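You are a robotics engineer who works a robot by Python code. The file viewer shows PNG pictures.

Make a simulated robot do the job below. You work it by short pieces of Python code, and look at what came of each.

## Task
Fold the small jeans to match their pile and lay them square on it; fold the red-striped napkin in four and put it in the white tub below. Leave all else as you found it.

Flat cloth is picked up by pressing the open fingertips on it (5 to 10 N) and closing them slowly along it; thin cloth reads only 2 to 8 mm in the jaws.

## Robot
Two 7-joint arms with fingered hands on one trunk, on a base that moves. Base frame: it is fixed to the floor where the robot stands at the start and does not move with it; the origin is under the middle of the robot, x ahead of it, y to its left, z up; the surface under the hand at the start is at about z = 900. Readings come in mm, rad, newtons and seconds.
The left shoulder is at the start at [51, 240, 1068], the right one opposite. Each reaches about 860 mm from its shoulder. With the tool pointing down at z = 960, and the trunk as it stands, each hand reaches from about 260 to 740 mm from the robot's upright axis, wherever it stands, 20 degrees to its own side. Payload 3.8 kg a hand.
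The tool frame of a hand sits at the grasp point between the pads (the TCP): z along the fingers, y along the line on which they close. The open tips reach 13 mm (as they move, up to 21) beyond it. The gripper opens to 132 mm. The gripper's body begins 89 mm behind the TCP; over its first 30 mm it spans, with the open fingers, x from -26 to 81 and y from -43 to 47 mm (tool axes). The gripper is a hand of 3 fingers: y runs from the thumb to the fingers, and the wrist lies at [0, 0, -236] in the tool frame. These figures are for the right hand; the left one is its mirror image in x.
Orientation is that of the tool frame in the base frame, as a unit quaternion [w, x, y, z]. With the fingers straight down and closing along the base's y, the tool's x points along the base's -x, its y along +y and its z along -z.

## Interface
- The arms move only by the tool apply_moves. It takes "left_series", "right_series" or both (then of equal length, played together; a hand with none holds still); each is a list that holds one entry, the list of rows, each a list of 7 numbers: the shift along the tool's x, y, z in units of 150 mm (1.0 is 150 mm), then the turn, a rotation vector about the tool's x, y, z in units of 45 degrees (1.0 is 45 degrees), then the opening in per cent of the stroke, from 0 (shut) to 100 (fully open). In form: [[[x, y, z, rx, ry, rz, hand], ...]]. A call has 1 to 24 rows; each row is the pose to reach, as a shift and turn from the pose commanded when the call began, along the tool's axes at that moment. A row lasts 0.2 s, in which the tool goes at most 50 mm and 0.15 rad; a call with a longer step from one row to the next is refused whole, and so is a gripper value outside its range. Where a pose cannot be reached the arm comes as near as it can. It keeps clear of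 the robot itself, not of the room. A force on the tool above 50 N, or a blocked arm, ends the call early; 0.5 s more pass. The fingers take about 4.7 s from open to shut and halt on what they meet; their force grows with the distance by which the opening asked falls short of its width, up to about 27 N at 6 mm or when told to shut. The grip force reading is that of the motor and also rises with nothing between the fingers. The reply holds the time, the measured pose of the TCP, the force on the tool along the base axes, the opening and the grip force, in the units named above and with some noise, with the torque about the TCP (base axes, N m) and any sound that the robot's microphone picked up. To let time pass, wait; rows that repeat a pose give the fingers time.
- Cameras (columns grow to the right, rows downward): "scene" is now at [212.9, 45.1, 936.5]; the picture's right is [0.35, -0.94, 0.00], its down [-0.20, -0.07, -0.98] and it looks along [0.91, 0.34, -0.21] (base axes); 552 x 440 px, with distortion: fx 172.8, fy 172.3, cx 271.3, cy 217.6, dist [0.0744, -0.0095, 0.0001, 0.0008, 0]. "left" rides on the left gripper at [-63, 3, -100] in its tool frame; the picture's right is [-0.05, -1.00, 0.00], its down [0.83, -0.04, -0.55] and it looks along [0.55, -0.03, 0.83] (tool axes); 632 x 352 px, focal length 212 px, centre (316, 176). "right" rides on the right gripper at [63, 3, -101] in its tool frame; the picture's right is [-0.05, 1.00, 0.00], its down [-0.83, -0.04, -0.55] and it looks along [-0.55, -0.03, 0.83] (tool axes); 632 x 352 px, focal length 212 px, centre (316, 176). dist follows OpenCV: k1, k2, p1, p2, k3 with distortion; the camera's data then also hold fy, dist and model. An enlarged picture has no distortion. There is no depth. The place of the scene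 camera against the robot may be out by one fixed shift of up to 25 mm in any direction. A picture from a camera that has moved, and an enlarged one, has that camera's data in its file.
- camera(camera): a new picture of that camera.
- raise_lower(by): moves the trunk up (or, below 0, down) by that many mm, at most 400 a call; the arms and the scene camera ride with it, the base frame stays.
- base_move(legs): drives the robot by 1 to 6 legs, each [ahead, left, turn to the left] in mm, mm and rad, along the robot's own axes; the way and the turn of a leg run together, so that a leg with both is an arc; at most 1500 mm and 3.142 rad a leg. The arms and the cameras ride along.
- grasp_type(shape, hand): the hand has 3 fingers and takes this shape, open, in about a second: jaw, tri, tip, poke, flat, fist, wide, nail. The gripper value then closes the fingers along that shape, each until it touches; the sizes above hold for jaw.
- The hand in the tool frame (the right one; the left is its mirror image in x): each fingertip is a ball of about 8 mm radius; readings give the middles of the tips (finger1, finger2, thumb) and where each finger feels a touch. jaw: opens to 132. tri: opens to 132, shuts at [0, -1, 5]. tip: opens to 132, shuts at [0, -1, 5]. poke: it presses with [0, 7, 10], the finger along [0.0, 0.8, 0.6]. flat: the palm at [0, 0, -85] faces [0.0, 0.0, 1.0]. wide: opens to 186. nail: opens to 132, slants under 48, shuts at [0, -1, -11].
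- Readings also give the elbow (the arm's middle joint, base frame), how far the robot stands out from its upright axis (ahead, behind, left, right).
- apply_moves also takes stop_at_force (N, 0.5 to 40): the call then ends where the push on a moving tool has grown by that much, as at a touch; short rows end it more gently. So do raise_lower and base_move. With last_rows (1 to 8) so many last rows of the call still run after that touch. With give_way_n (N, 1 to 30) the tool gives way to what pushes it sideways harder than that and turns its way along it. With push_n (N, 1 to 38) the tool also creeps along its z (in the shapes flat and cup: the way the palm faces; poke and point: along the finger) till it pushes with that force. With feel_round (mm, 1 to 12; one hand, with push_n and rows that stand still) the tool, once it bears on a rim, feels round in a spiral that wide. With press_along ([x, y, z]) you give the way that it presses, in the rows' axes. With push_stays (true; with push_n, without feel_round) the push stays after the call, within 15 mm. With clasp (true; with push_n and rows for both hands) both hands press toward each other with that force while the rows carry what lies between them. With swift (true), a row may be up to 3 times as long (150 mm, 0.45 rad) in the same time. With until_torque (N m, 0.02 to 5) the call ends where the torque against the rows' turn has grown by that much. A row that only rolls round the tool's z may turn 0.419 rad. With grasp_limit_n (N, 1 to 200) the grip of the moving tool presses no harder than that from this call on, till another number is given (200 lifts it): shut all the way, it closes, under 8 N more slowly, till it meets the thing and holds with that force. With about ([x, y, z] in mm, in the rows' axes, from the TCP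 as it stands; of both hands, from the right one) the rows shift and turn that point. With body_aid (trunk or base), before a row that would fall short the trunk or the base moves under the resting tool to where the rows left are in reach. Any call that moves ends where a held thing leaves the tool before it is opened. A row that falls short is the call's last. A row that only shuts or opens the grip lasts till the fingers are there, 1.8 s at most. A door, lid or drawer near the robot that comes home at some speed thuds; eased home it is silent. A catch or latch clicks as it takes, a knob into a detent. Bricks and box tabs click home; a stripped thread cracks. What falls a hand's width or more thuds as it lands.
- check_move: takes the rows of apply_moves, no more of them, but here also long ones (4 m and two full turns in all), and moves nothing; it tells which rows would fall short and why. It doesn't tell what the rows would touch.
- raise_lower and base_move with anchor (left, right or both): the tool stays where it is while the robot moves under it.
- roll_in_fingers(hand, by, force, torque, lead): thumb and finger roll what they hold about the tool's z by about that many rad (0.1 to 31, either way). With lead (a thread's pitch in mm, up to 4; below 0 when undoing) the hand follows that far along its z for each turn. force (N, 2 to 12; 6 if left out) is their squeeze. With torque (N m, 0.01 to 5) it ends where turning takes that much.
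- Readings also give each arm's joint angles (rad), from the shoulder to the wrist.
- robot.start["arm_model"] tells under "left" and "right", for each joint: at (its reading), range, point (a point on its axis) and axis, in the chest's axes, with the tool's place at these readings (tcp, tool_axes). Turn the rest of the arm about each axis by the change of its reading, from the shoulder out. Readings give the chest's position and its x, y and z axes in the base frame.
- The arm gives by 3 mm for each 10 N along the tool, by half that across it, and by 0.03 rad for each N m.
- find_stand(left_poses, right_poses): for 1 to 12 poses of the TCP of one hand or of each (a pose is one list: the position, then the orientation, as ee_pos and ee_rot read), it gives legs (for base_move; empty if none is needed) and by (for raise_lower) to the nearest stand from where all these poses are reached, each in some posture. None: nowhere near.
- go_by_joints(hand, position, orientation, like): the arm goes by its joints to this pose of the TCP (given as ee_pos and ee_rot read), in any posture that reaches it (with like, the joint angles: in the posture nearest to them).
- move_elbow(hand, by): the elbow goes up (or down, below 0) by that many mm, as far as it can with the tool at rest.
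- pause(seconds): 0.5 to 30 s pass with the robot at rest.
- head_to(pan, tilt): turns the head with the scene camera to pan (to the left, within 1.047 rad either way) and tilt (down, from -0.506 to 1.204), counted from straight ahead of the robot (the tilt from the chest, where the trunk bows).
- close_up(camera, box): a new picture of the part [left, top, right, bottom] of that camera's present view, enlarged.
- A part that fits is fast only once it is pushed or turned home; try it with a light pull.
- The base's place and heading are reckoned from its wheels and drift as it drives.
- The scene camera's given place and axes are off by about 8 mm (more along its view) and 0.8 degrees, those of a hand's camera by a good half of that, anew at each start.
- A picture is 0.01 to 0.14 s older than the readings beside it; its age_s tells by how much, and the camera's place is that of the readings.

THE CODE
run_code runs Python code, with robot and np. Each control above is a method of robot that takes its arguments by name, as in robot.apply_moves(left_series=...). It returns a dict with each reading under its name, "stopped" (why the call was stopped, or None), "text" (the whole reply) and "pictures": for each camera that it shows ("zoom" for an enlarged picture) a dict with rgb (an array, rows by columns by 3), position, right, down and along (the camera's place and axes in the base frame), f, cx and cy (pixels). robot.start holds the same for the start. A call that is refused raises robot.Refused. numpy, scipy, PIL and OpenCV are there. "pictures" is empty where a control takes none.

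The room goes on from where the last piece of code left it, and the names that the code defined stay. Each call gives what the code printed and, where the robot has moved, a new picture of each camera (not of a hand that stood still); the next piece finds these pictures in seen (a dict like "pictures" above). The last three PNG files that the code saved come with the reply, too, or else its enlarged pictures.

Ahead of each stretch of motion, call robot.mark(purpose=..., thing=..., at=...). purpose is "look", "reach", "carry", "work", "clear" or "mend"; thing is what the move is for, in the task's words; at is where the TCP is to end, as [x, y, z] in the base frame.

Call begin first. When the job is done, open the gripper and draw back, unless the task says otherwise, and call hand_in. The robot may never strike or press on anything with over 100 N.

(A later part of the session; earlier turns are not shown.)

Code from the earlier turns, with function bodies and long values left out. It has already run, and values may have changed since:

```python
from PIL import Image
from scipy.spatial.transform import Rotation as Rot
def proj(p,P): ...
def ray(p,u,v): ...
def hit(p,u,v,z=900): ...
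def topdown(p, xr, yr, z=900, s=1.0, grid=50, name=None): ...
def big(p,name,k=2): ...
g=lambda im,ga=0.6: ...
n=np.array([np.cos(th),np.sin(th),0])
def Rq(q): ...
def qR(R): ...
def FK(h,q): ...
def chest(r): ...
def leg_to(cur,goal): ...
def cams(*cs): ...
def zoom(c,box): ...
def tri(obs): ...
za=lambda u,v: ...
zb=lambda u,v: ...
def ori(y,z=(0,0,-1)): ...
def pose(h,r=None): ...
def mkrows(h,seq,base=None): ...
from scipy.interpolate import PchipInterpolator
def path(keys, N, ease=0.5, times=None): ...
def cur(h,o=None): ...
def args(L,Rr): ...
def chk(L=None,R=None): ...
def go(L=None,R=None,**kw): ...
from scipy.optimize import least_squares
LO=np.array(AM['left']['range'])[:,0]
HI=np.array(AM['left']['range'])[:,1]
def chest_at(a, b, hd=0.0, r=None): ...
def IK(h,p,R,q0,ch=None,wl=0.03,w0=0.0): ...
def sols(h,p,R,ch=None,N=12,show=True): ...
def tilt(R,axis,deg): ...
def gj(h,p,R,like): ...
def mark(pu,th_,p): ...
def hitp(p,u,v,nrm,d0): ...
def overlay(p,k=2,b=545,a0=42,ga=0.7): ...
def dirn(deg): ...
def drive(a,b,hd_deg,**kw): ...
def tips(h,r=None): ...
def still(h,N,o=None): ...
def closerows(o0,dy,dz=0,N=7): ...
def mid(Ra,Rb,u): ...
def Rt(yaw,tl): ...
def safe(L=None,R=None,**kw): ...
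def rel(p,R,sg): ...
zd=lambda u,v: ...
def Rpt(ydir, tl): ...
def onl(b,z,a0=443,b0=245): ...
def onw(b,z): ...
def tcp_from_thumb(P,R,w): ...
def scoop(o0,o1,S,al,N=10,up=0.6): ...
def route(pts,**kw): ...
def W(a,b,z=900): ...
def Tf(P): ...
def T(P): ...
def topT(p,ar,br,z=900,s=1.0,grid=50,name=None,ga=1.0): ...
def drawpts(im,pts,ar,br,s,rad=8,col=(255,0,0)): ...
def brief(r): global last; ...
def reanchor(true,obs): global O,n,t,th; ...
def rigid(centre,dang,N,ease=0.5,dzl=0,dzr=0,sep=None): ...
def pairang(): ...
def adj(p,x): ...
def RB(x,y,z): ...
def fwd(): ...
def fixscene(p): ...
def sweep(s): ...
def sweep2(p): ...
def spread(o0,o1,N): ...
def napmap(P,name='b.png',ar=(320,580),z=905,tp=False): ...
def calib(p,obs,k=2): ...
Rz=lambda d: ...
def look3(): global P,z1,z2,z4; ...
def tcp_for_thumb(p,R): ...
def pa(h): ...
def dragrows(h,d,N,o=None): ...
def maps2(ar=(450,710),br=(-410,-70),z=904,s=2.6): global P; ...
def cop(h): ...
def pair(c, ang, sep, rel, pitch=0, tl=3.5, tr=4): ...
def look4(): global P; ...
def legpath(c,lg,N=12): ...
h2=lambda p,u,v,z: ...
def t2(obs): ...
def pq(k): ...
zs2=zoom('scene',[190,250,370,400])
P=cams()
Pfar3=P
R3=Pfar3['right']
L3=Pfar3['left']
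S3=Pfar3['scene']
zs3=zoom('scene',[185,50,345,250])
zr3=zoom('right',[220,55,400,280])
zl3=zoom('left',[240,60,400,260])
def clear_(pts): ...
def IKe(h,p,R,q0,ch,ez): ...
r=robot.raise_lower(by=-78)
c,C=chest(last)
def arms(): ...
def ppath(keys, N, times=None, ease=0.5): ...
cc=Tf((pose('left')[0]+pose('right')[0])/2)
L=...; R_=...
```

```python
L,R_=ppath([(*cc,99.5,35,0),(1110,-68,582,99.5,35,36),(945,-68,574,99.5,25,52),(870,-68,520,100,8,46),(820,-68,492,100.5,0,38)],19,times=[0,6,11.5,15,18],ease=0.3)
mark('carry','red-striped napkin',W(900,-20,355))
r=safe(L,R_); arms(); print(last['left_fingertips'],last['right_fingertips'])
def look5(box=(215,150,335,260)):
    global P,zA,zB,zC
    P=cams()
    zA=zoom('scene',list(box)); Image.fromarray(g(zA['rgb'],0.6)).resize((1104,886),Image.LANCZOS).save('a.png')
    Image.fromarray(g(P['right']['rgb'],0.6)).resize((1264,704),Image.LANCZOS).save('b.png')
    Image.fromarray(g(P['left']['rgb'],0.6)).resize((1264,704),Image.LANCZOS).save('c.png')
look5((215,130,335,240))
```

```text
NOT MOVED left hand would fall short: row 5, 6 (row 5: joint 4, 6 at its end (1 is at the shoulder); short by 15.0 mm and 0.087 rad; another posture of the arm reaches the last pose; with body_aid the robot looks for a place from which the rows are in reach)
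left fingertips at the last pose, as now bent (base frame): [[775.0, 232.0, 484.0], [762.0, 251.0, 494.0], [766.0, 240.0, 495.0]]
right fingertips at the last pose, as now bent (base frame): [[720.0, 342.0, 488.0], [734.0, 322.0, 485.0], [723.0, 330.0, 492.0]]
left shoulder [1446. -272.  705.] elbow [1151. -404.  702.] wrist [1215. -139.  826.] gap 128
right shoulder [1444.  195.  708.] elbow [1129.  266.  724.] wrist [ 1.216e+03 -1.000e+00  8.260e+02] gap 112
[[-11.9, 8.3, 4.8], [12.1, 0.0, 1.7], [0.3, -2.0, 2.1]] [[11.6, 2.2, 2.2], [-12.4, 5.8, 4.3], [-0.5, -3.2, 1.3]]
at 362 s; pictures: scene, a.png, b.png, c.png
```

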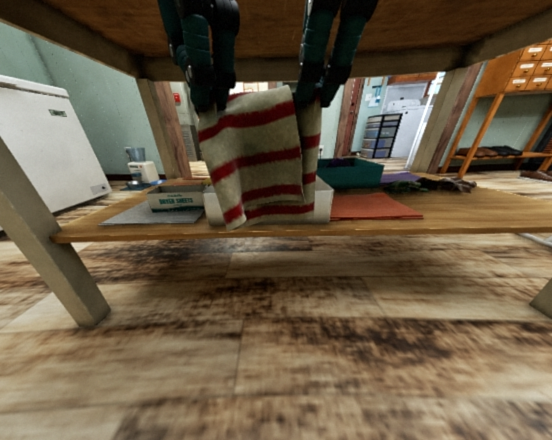

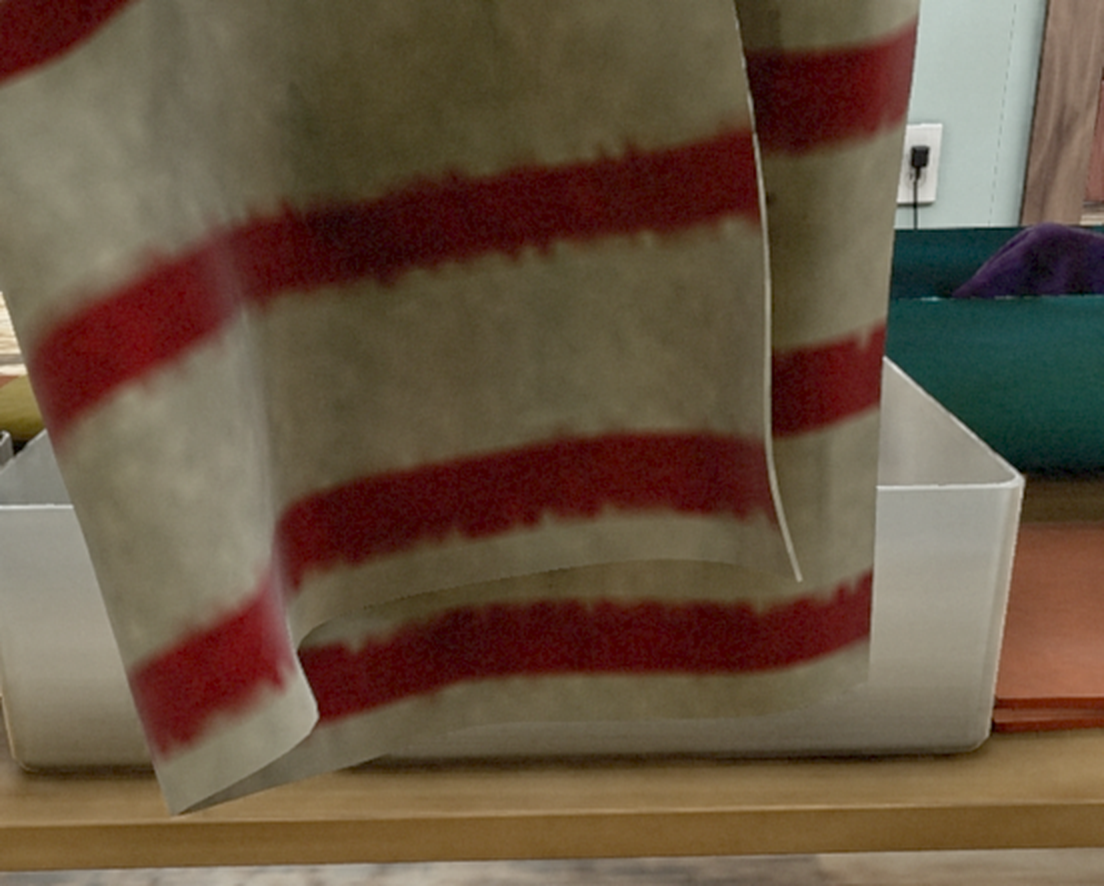

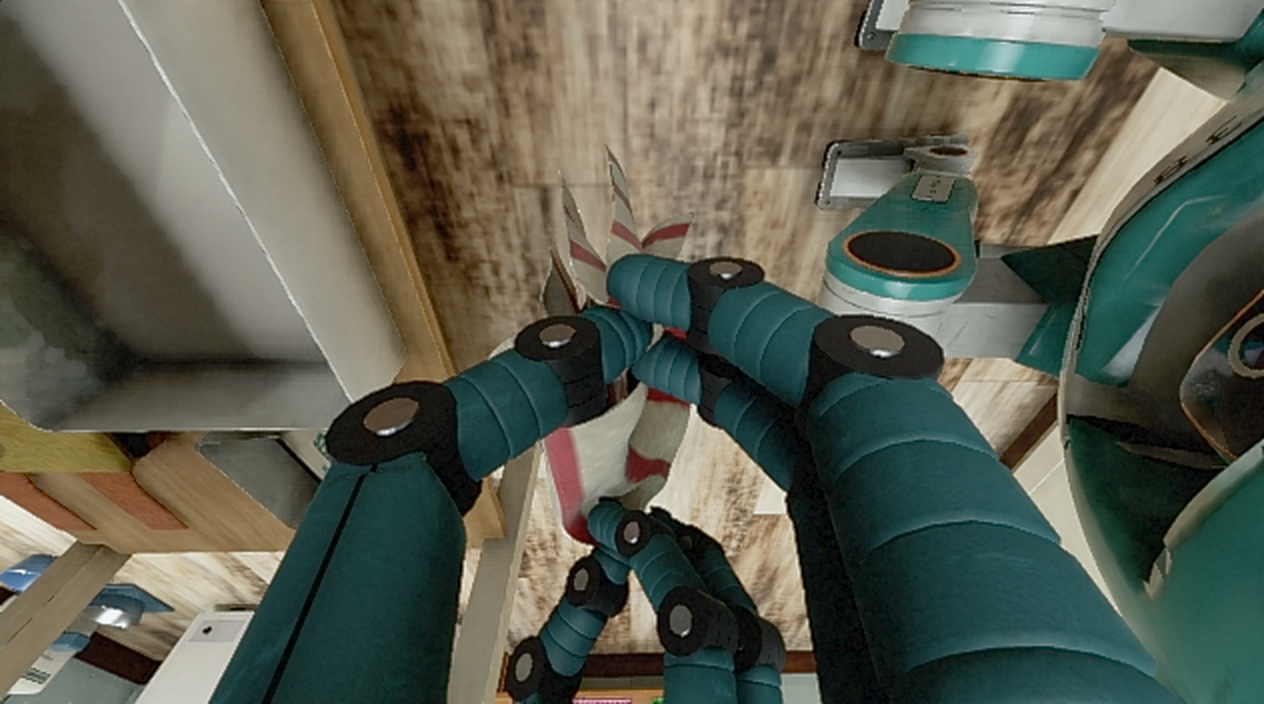

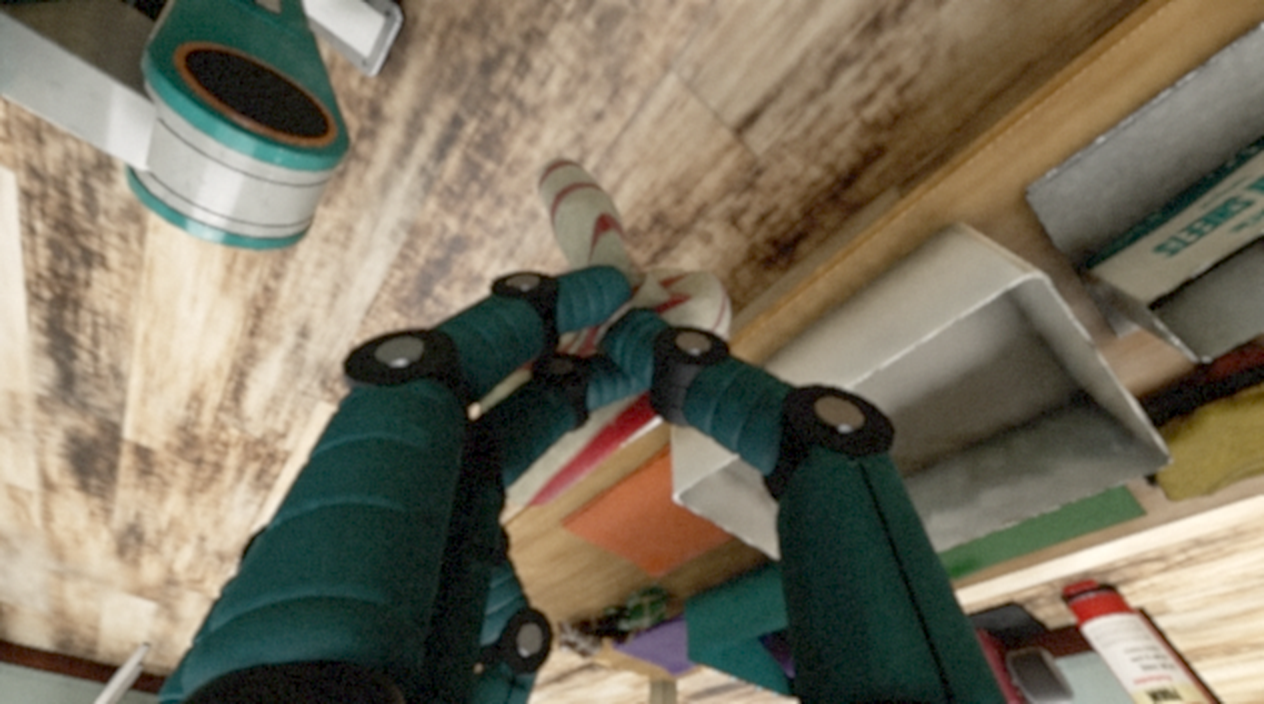

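```python
L,R_=ppath([(*cc,99.5,35,0),(1110,-68,584,99.5,33,22),(1020,-68,579,99.5,29,40),(945,-68,574,99.5,22,51),(870,-68,520,100,8,46),(820,-68,492,100.5,0,38)],19,times=[0,4.5,8,11,14.5,17.5],ease=0.3)
r=safe(L,R_); arms(); print(last['left_fingertips'],last['right_fingertips'])
look5((215,130,335,240))
```

```text
t=367.6 stopped=None base T[1624.  -39.] hd=-180.0 trunk=[-2.0, 479.0] out=[820.0, 290.0, 410.0, 360.0]
 left: T[ 819.1 -119.1  494. ] F[-0.2, -0.4, 0.4] w=0.0 gf=27.2 q=[2.217, 0.937, -1.319, 1.478, -2.173, 1.127, 1.185]
 right: T[819.8 -18.5 491.1] F[0.6, 0.4, -0.6] w=0.0 gf=27.7 q=[2.265, 0.778, -1.356, 1.37, -2.192, 1.173, 1.166]
left shoulder [1446. -271.  706.] elbow [1142. -383.  691.] wrist [ 965. -142.  679.] gap 87
right shoulder [1444.  195.  707.] elbow [1126.  253.  691.] wrist [965.   1. 676.] gap 87
[[-12.2, 5.7, 5.4], [12.1, 2.2, 3.0], [0.3, -2.0, 2.1]] [[11.4, 2.7, 3.3], [-12.4, 5.8, 4.3], [-0.5, -3.2, 1.3]]
at 368 s; pictures: scene, right, left, a.png, b.png, c.png
```

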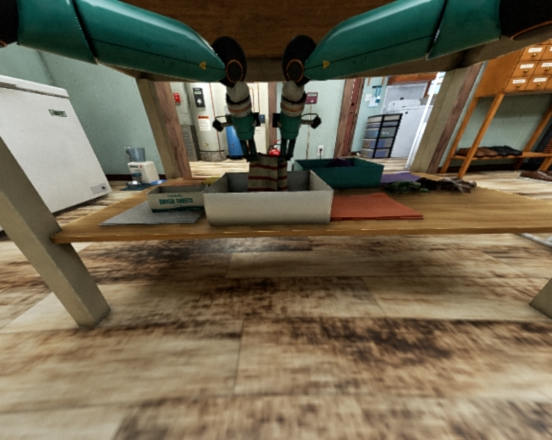

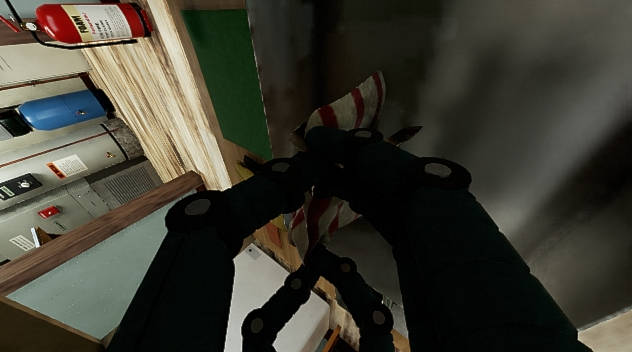

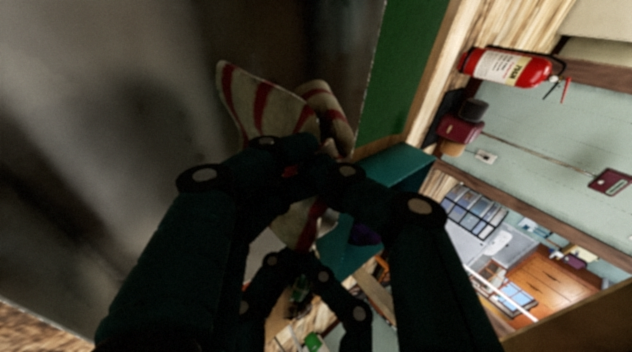

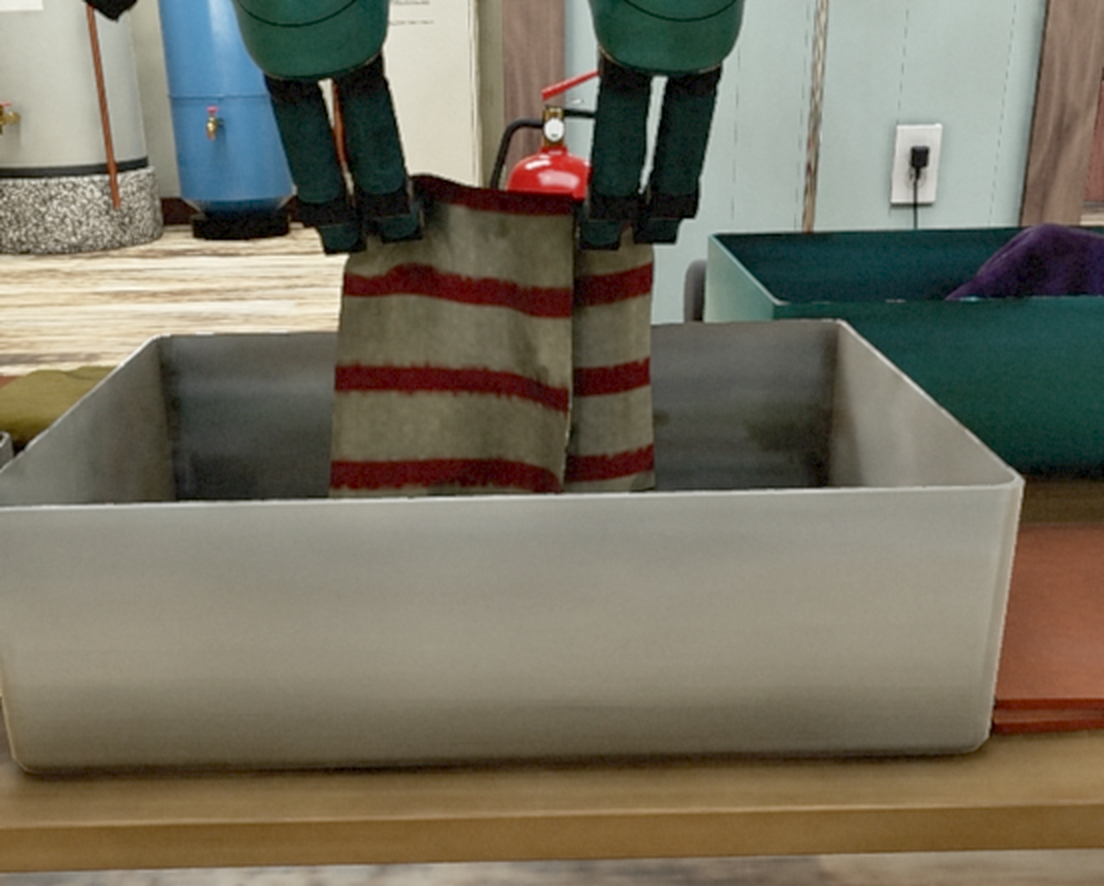

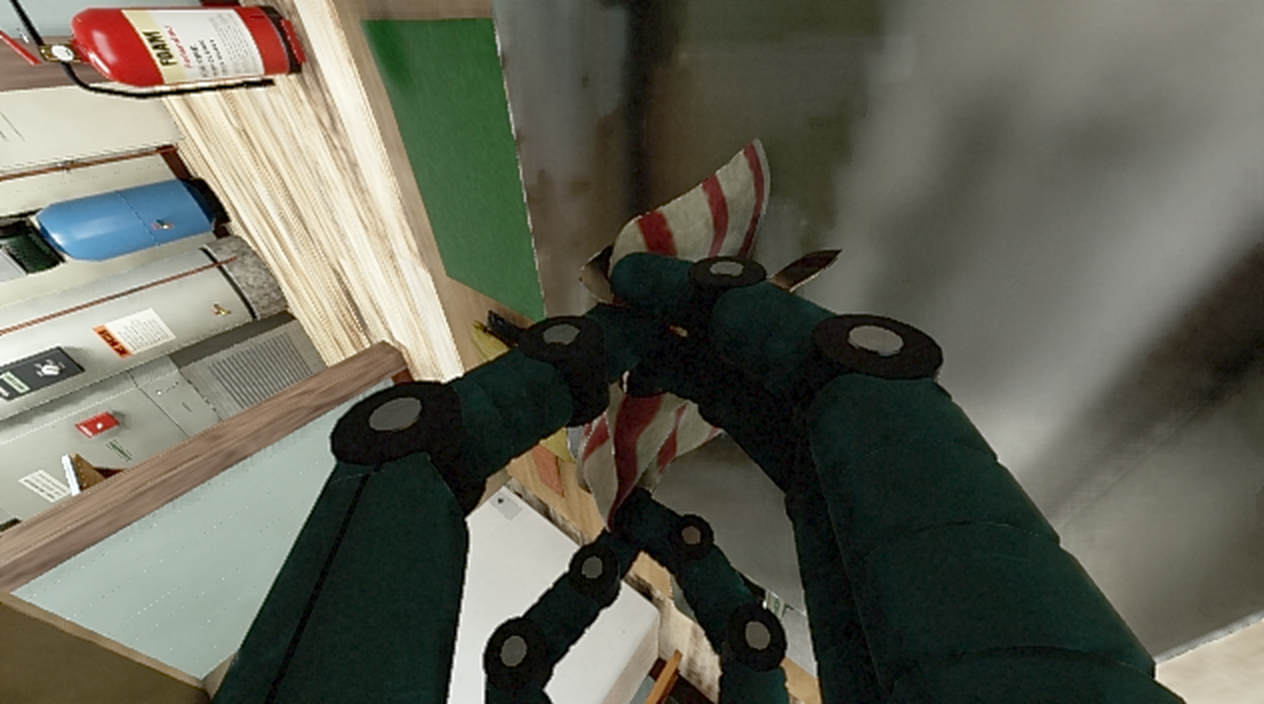

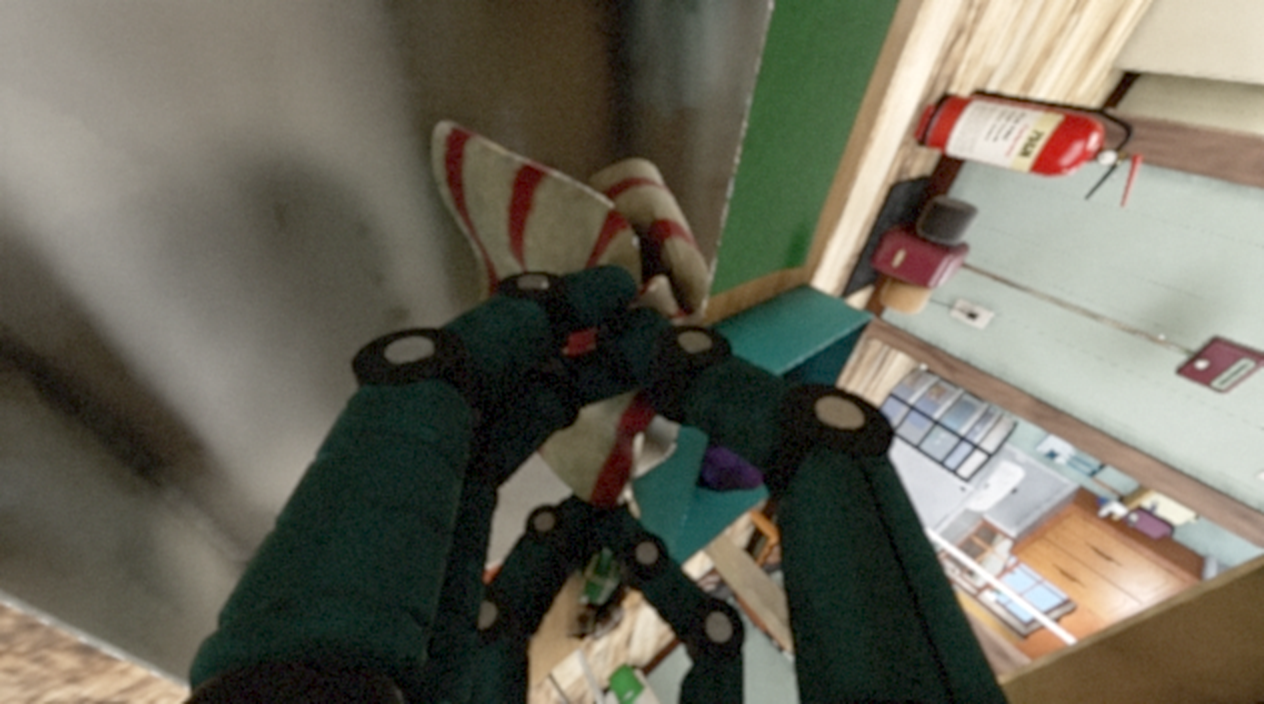

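```python
def zz(c,box,name,ga=0.55):
    z=zoom(c,box); Image.fromarray(g(z['rgb'],ga)).resize((z['rgb'].shape[1]*2,z['rgb'].shape[0]*2),Image.LANCZOS).save(name); return z
zA=zz('scene',[240,145,300,200],'a.png'); zB=zz('right',[260,55,440,275],'b.png'); zC=zz('left',[200,45,380,260],'c.png')
R4=P['right']; L4=P['left']
for z in (410,420,430):
    print(z,'far rim',[h2(R4,u,v,z)[:2].tolist() for u,v in[(492,0),(545,310)]],[h2(L4,u,v,z)[:2].tolist() for u,v in[(772,0),(705,300)]],'near rim',[h2(R4,u,v,z)[:2].tolist() for u,v in[(1264,615),(1160,658)]],[h2(L4,u,v,z)[:2].tolist() for u,v in[(0,595),(188,678)]],'sides',h2(R4,790,605,z)[:2],h2(L4,640,470,z)[:2])
for z in (315,325,335): print(z,'far floor line',[h2(R4,u,v,z)[:2].tolist() for u,v in[(640,10),(632,200)]],[h2(L4,u,v,z)[:2].tolist() for u,v in[(615,10),(618,140)]])
```

```text
410 far rim [[678.0, 58.0], [679.0, -106.0]] [[685.0, -199.0], [681.0, -43.0]] near rim [[997.0, -92.0], [997.0, -132.0]] [[992.0, -32.0], [989.0, 65.0]] sides [ 888. -262.] [715. 125.]
420 far rim [[691.0, 58.0], [692.0, -96.0]] [[698.0, -199.0], [695.0, -52.0]] near rim [[990.0, -83.0], [989.0, -120.0]] [[985.0, -43.0], [982.0, 48.0]] sides [ 888. -242.] [726. 104.]
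430 far rim [[704.0, 58.0], [705.0, -86.0]] [[711.0, -198.0], [708.0, -62.0]] near rim [[982.0, -73.0], [982.0, -109.0]] [[978.0, -53.0], [976.0, 31.0]] sides [ 887. -222.] [737.  83.]
315 far floor line [[690.0, 54.0], [682.0, -56.0]] [[701.0, -189.0], [692.0, -120.0]]
325 far floor line [[697.0, 54.0], [690.0, -52.0]] [[708.0, -189.0], [700.0, -123.0]]
335 far floor line [[705.0, 54.0], [698.0, -48.0]] [[715.0, -189.0], [707.0, -126.0]]
at 368 s; pictures: a.png, b.png, c.png
```

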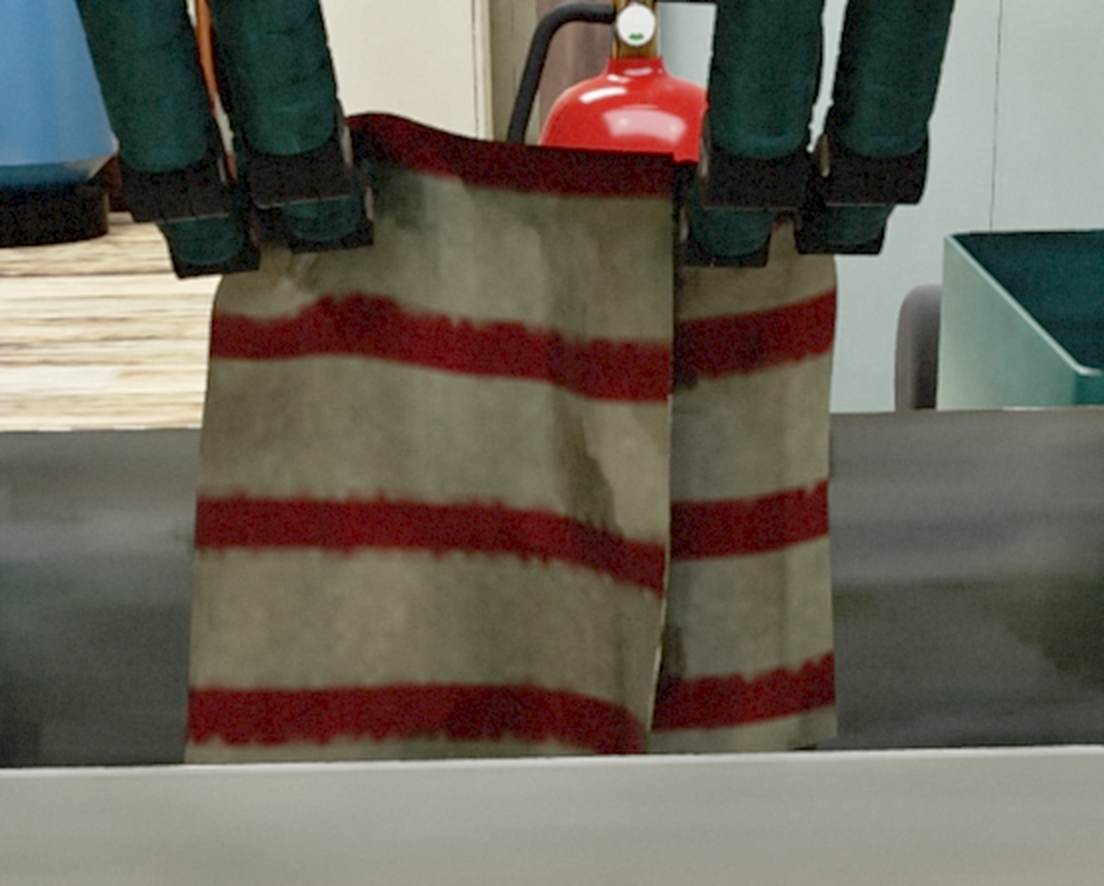

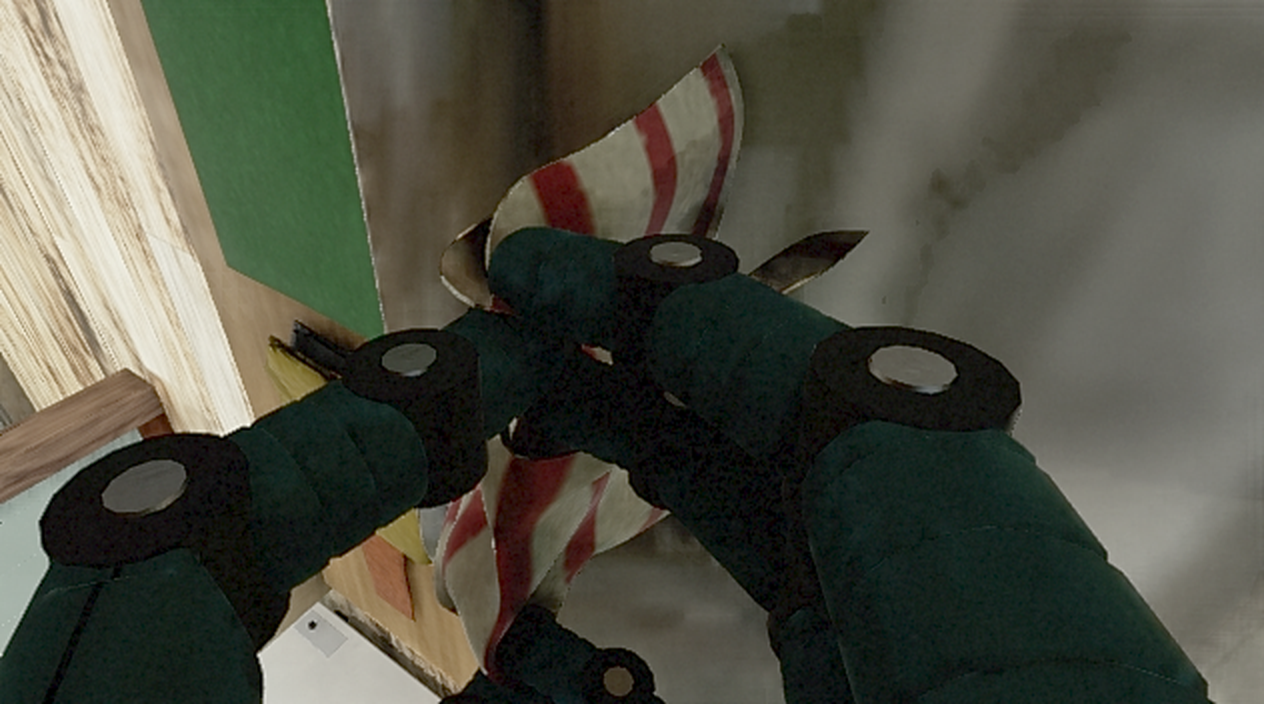

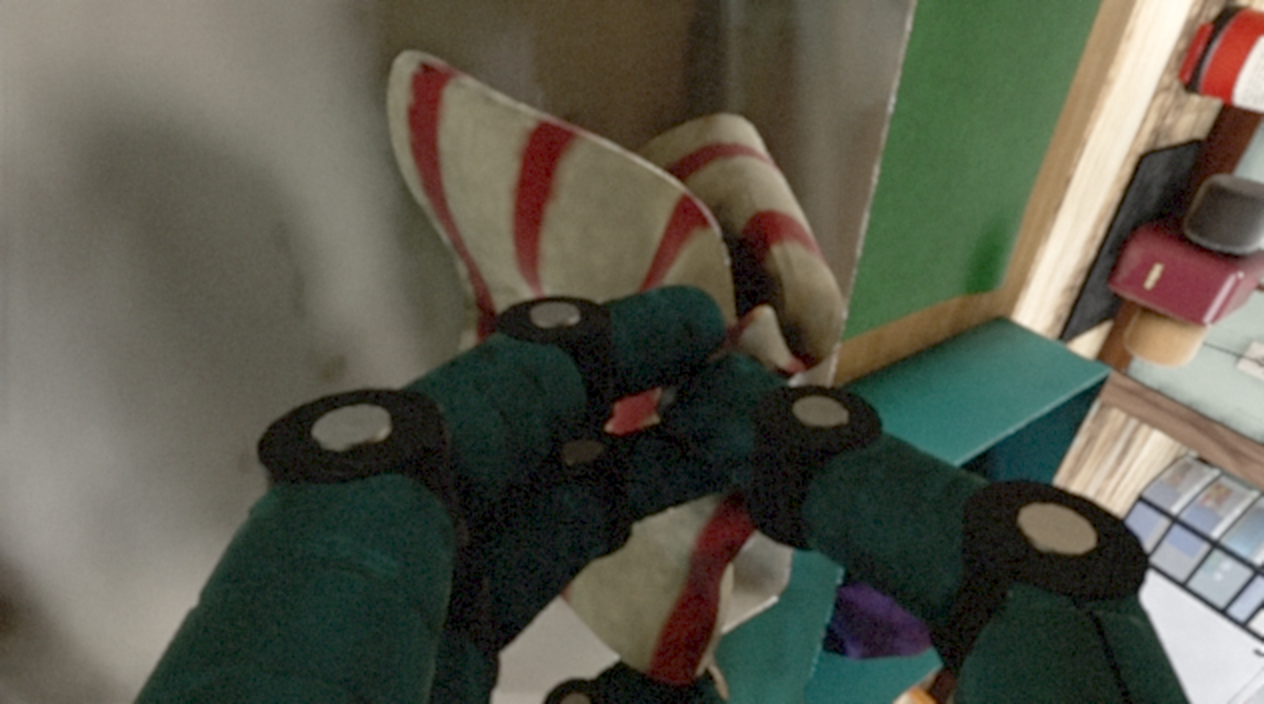

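```python
for z in (355,365,375,385):
    print(z,'low-left',h2(zB,722,45,z),'top-left',h2(zB,868,231,z),'near border',h2(zC,405,52,z),'far border',h2(zC,735,115,z),h2(zC,735,115,z+30))
for nm,uv,nn in [('low-left',(835,735),800),('near border',(187,762),810),('ridge R',(690,155),820),('finger R',(725,265),830)]:
    print(nm,np.round(Tf(hitp(zA,uv[0]/2,uv[1]/2,n,W(nn,0,0)@n))))
print('near rim by scene',np.round(Tf(hitp(zA,276,378,n,W(986,0,0)@n))),'far rim',np.round(Tf(hitp(zA,500,205,n,W(695,0,0)@n))))
```

```text
355 low-left [789.   6. 355.] top-left [844. -39. 355.] near border [ 819. -145.  355.] far border [ 703. -119.  355.] [ 729. -130.  385.]
365 low-left [793.   8. 365.] top-left [846. -34. 365.] near border [ 822. -148.  365.] far border [ 711. -123.  365.] [ 737. -133.  395.]
375 low-left [798.  10. 375.] top-left [848. -30. 375.] near border [ 825. -150.  375.] far border [ 720. -126.  375.] [ 746. -137.  405.]
385 low-left [802.  12. 385.] top-left [849. -26. 385.] near border [ 828. -152.  385.] far border [ 729. -130.  385.] [ 754. -140.  415.]
low-left [800.  16. 370.]
near border [ 810. -125.  367.]
ridge R [820. -19. 492.]
finger R [830. -12. 473.]
near rim by scene [986. -44. 423.] far rim [695.  62. 420.]
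at 368 s; pictures: none, as the robot has not moved
```

```python
cc=Tf((pose('left')[0]+pose('right')[0])/2)
L,R_=ppath([(*cc,100.5,0,38),(762,-68,478,100.5,2,40),(748,-68,462,100.5,4,40),(765,-68,453,100.5,6,36),(800,-68,441,100,8,29),(828,-68,412,100,12,22)],17,times=[0,3,5,7,10,13],ease=0.2)
r=safe(L,R_); arms()
P=cams()
zA=zz('scene',[235,145,305,205],'a.png'); zB=zz('right',[180,0,460,300],'b.png'); zC=zz('left',[180,0,460,300],'c.png')
```

```text
t=372.1 stopped=None base T[1624.  -39.] hd=-180.0 trunk=[-2.0, 479.0] out=[830.0, 290.0, 370.0, 320.0]
 left: T[ 829.2 -117.7  412.4] F[-0.1, -0.2, 0.2] w=0.0 gf=27.0 q=[2.133, 0.784, -1.257, 1.166, -1.955, 1.192, 1.136]
 right: T[827.3 -17.5 411.8] F[0.2, 0.2, -0.5] w=0.0 gf=27.3 q=[2.194, 0.63, -1.309, 1.031, -1.962, 1.197, 0.899]
left shoulder [1446. -272.  704.] elbow [1135. -343.  654.] wrist [ 917. -139.  630.] gap 129
right shoulder [1444.  195.  705.] elbow [1125.  212.  658.] wrist [916.  -0. 630.] gap 125
at 372 s; pictures: scene, right, left, a.png, b.png, c.png
```

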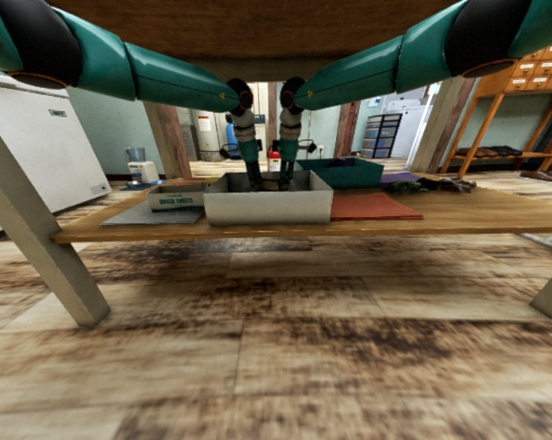

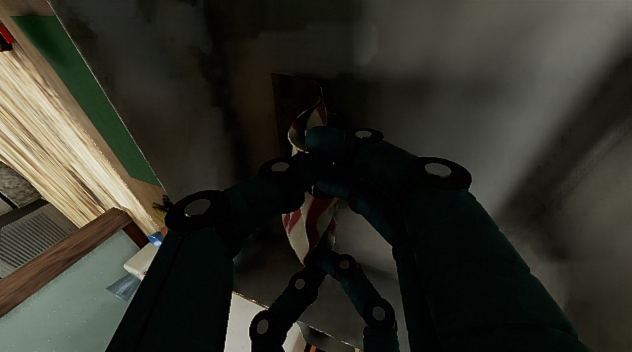

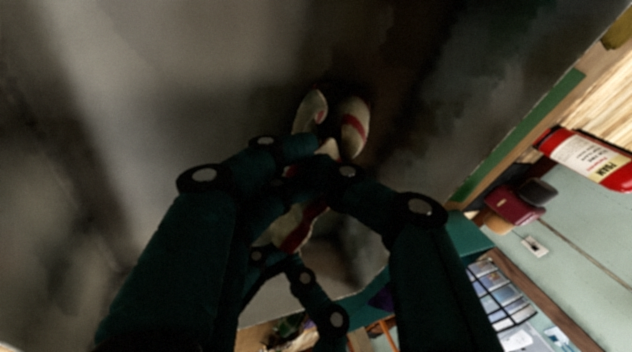

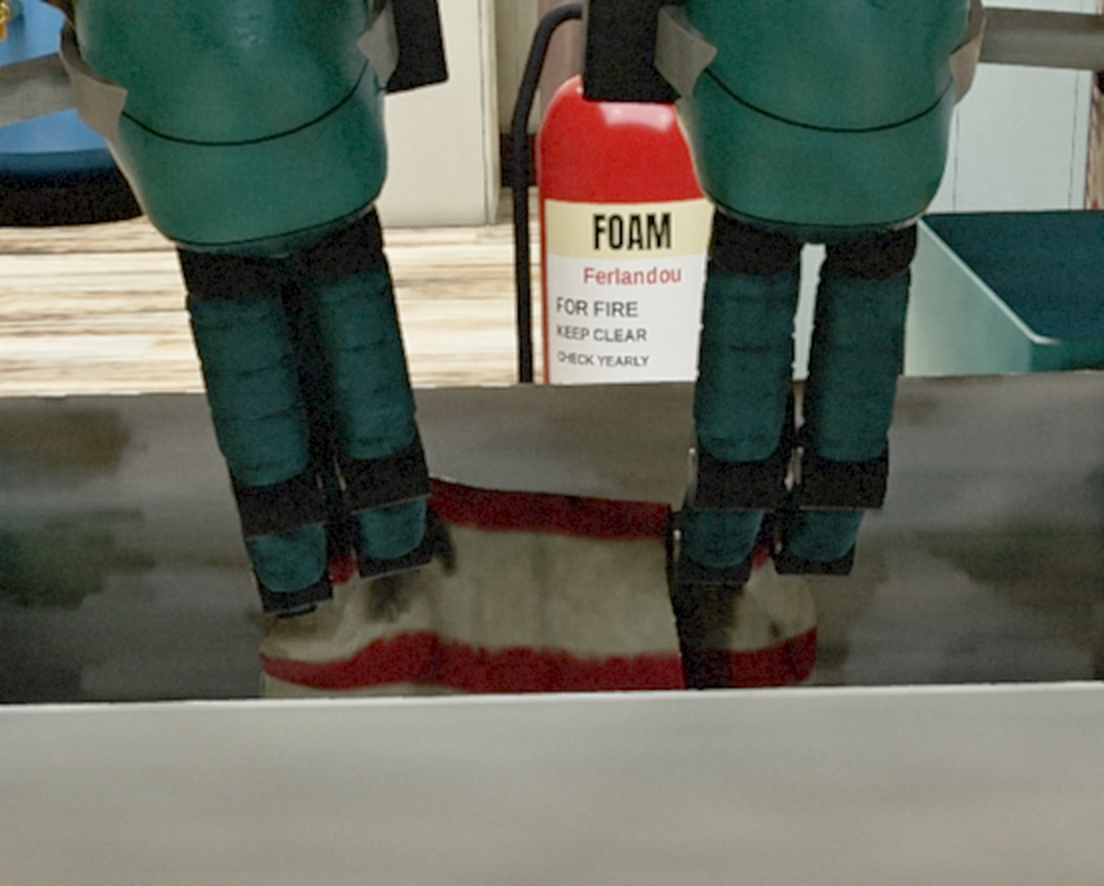

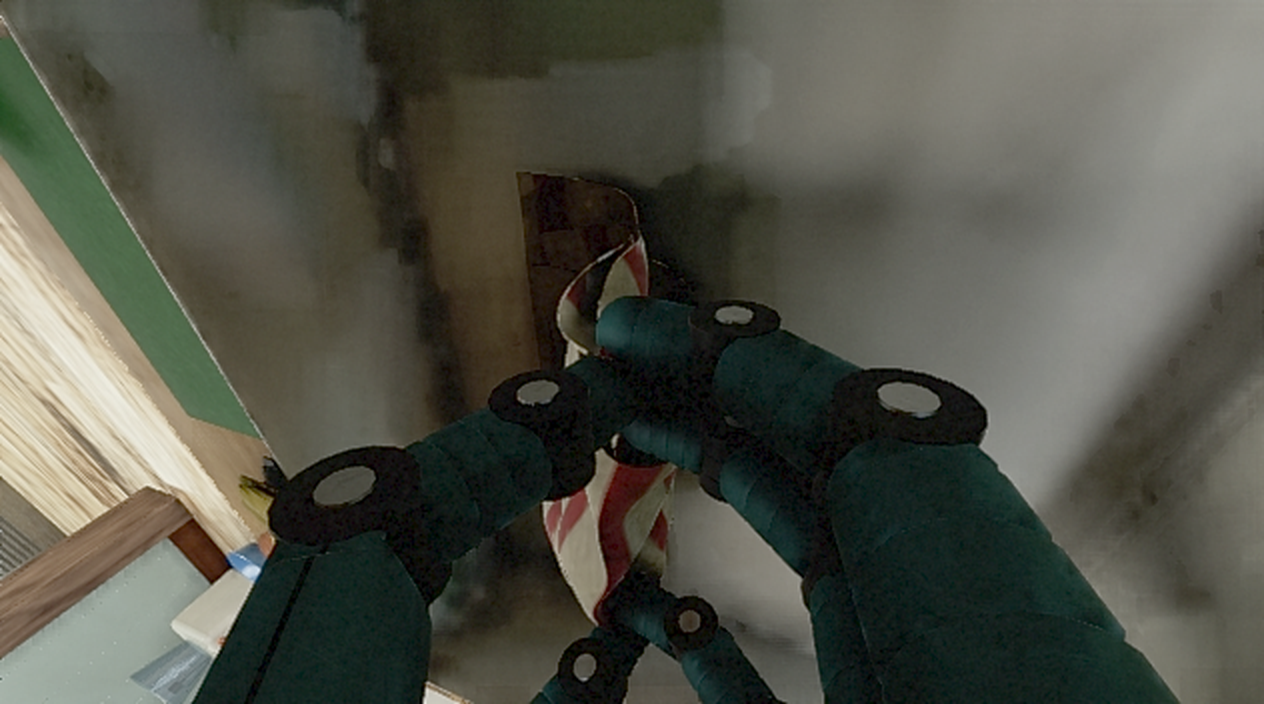

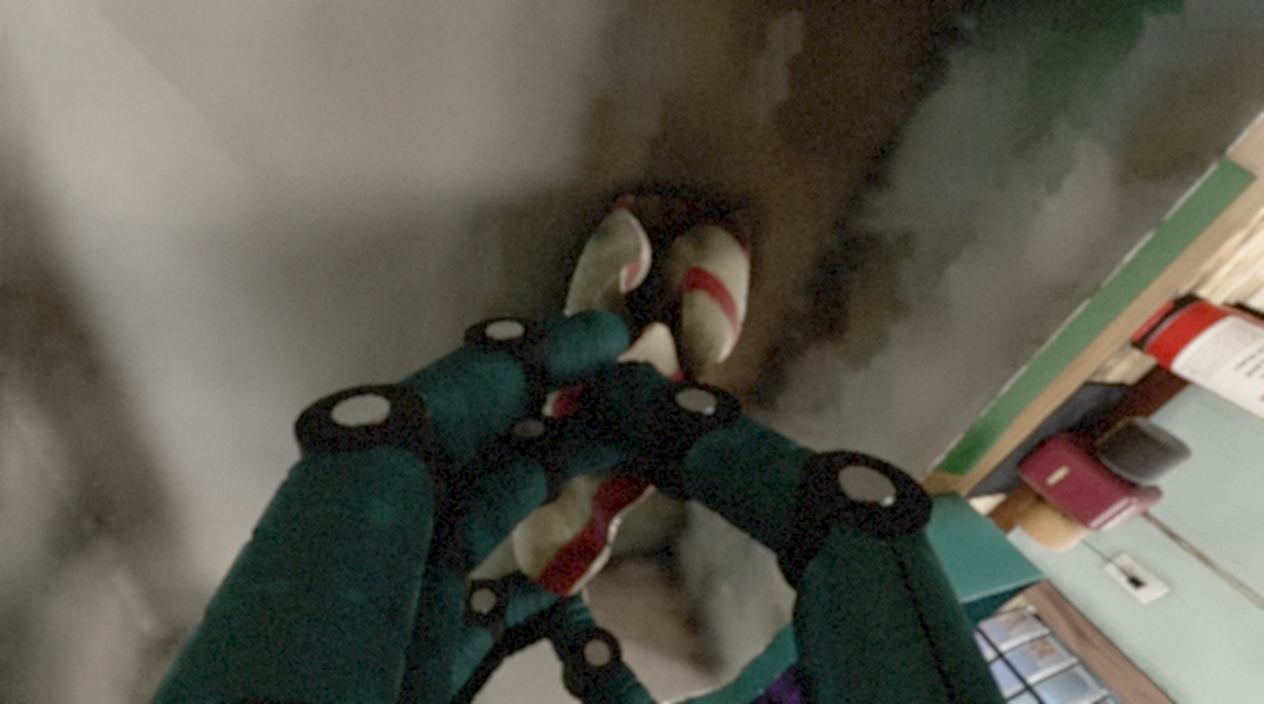

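```python
def zavg(c,box,name,k=4,ga=0.5,pc=97):
    zs_=[zoom(c,box) for _ in range(k)]; A=np.mean([z['rgb'].astype(float) for z in zs_],0)
    A=np.clip(A/np.percentile(A.max(2),pc),0,1)**ga*255
    Image.fromarray(A.astype('uint8')).resize((A.shape[1]*2,A.shape[0]*2),Image.LANCZOS).save(name); return zs_[0]
zB=zavg('right',[255,60,375,170],'b.png',pc=85); zC=zavg('left',[275,70,385,175],'c.png',pc=88)
zD=zavg('right',[250,180,370,285],'a.png',pc=90)
```

```text
at 372 s; pictures: b.png, c.png, a.png
```

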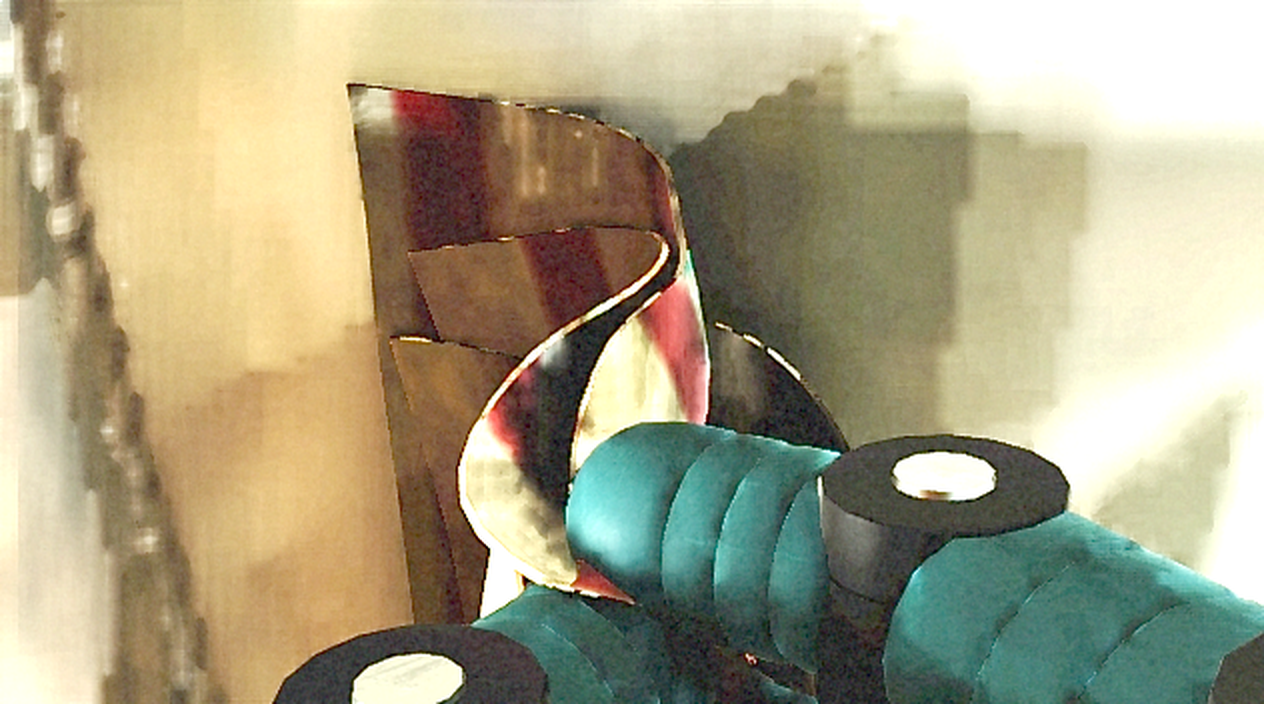

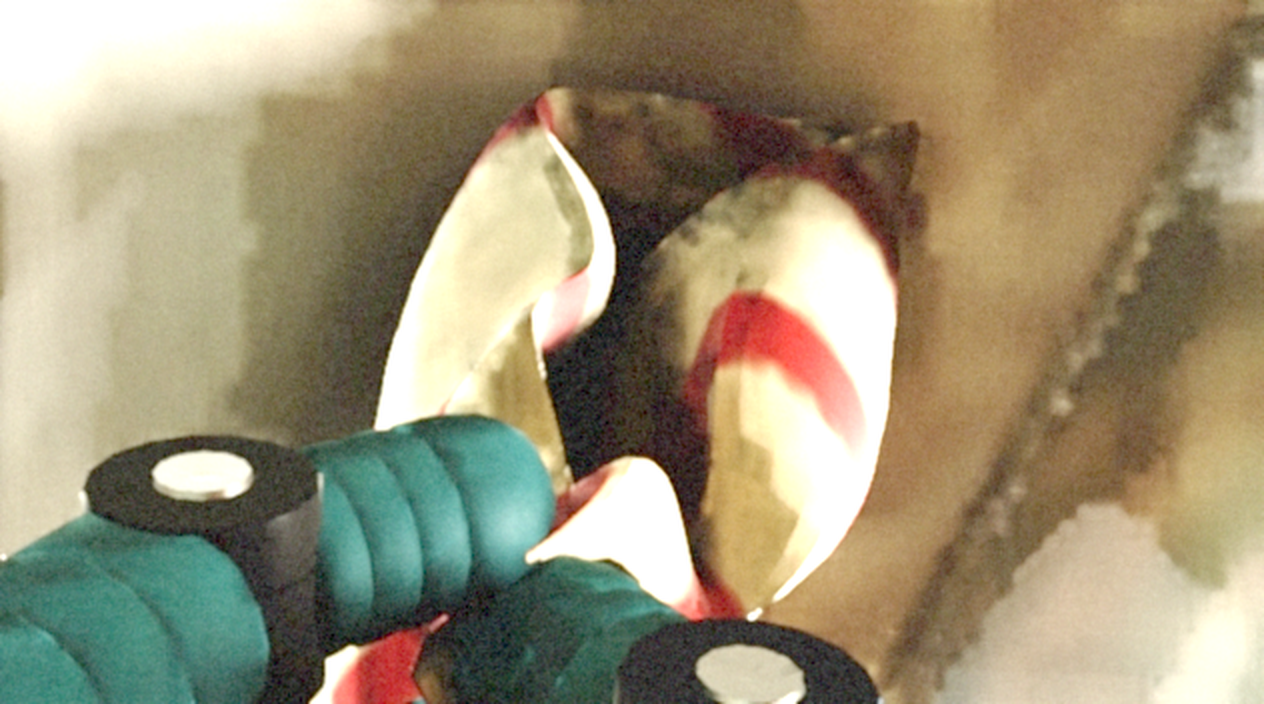

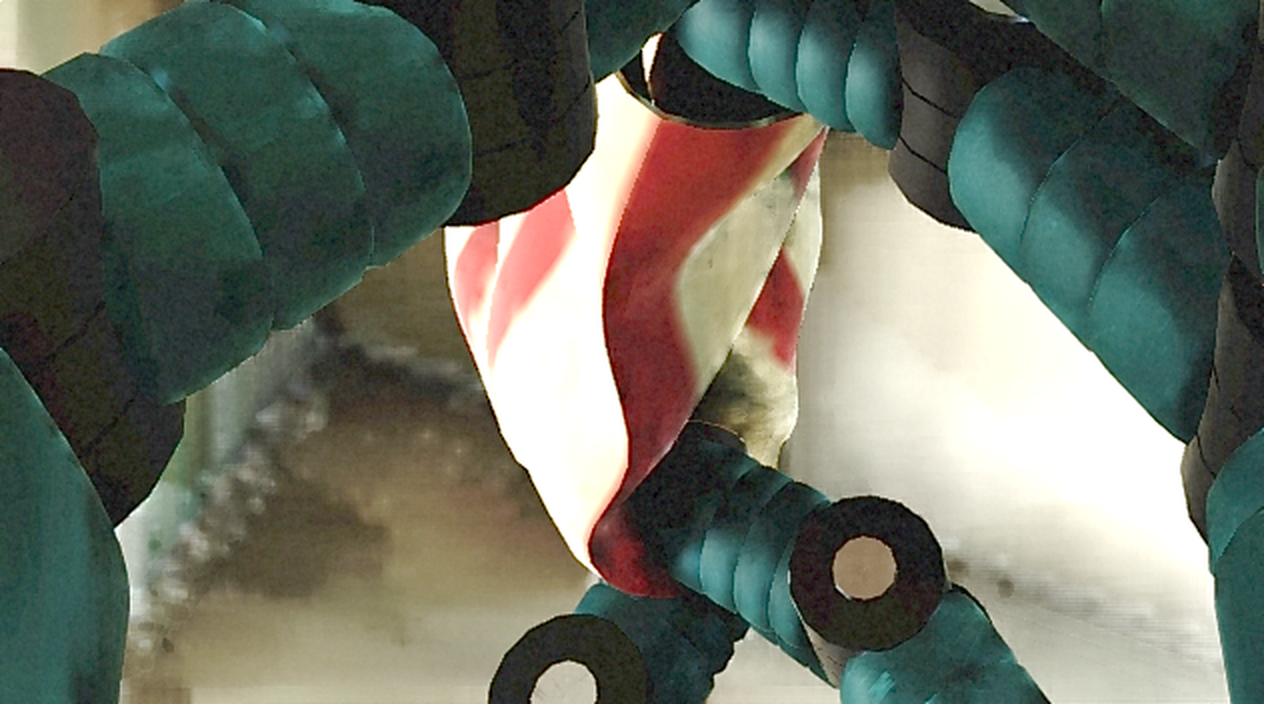

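```python
for nm,uv in [('low-left',(348,85)),('low-right',(410,252)),('top-right',(392,340))]: print(nm,h2(zB,*uv,328))
print('border',h2(zC,918,122,328))
cc=Tf((pose('left')[0]+pose('right')[0])/2)
L,R_=ppath([(*cc,100,12,22),(862,-68,382,100,16,15),(890,-68,352,100,18,8)],8,ease=0.5)
r=safe(L,R_); arms()
P=cams()
zB=zavg('right',[170,30,400,200],'b.png',pc=85); zC=zavg('left',[250,40,480,210],'c.png',pc=88)
zD=zavg('right',[170,160,400,330],'a.png',pc=90)
```

```text
low-left [751.   9. 328.]
low-right [758. -13. 328.]
top-right [753. -26. 328.]
border [ 749. -145.  328.]
t=374.2 stopped=None base T[1624.  -39.] hd=-180.0 trunk=[-2.0, 479.0] out=[780.0, 290.0, 370.0, 320.0]
 left: T[ 889.7 -118.1  352.9] F[-0.1, 0.1, 1.9] w=0.0 gf=26.7 q=[2.059, 0.763, -1.262, 1.148, -1.803, 1.276, 1.21]
 right: T[890.5 -18.2 352.4] F[0.2, 0.2, -0.4] w=0.0 gf=26.7 q=[2.107, 0.613, -1.288, 1.035, -1.824, 1.288, 0.864]
left shoulder [1447. -272.  703.] elbow [1139. -343.  629.] wrist [ 922. -142.  585.] gap 161
right shoulder [1445.  196.  704.] elbow [1130.  214.  629.] wrist [924.   2. 586.] gap 160
at 374 s; pictures: scene, right, left, b.png, c.png, a.png
```

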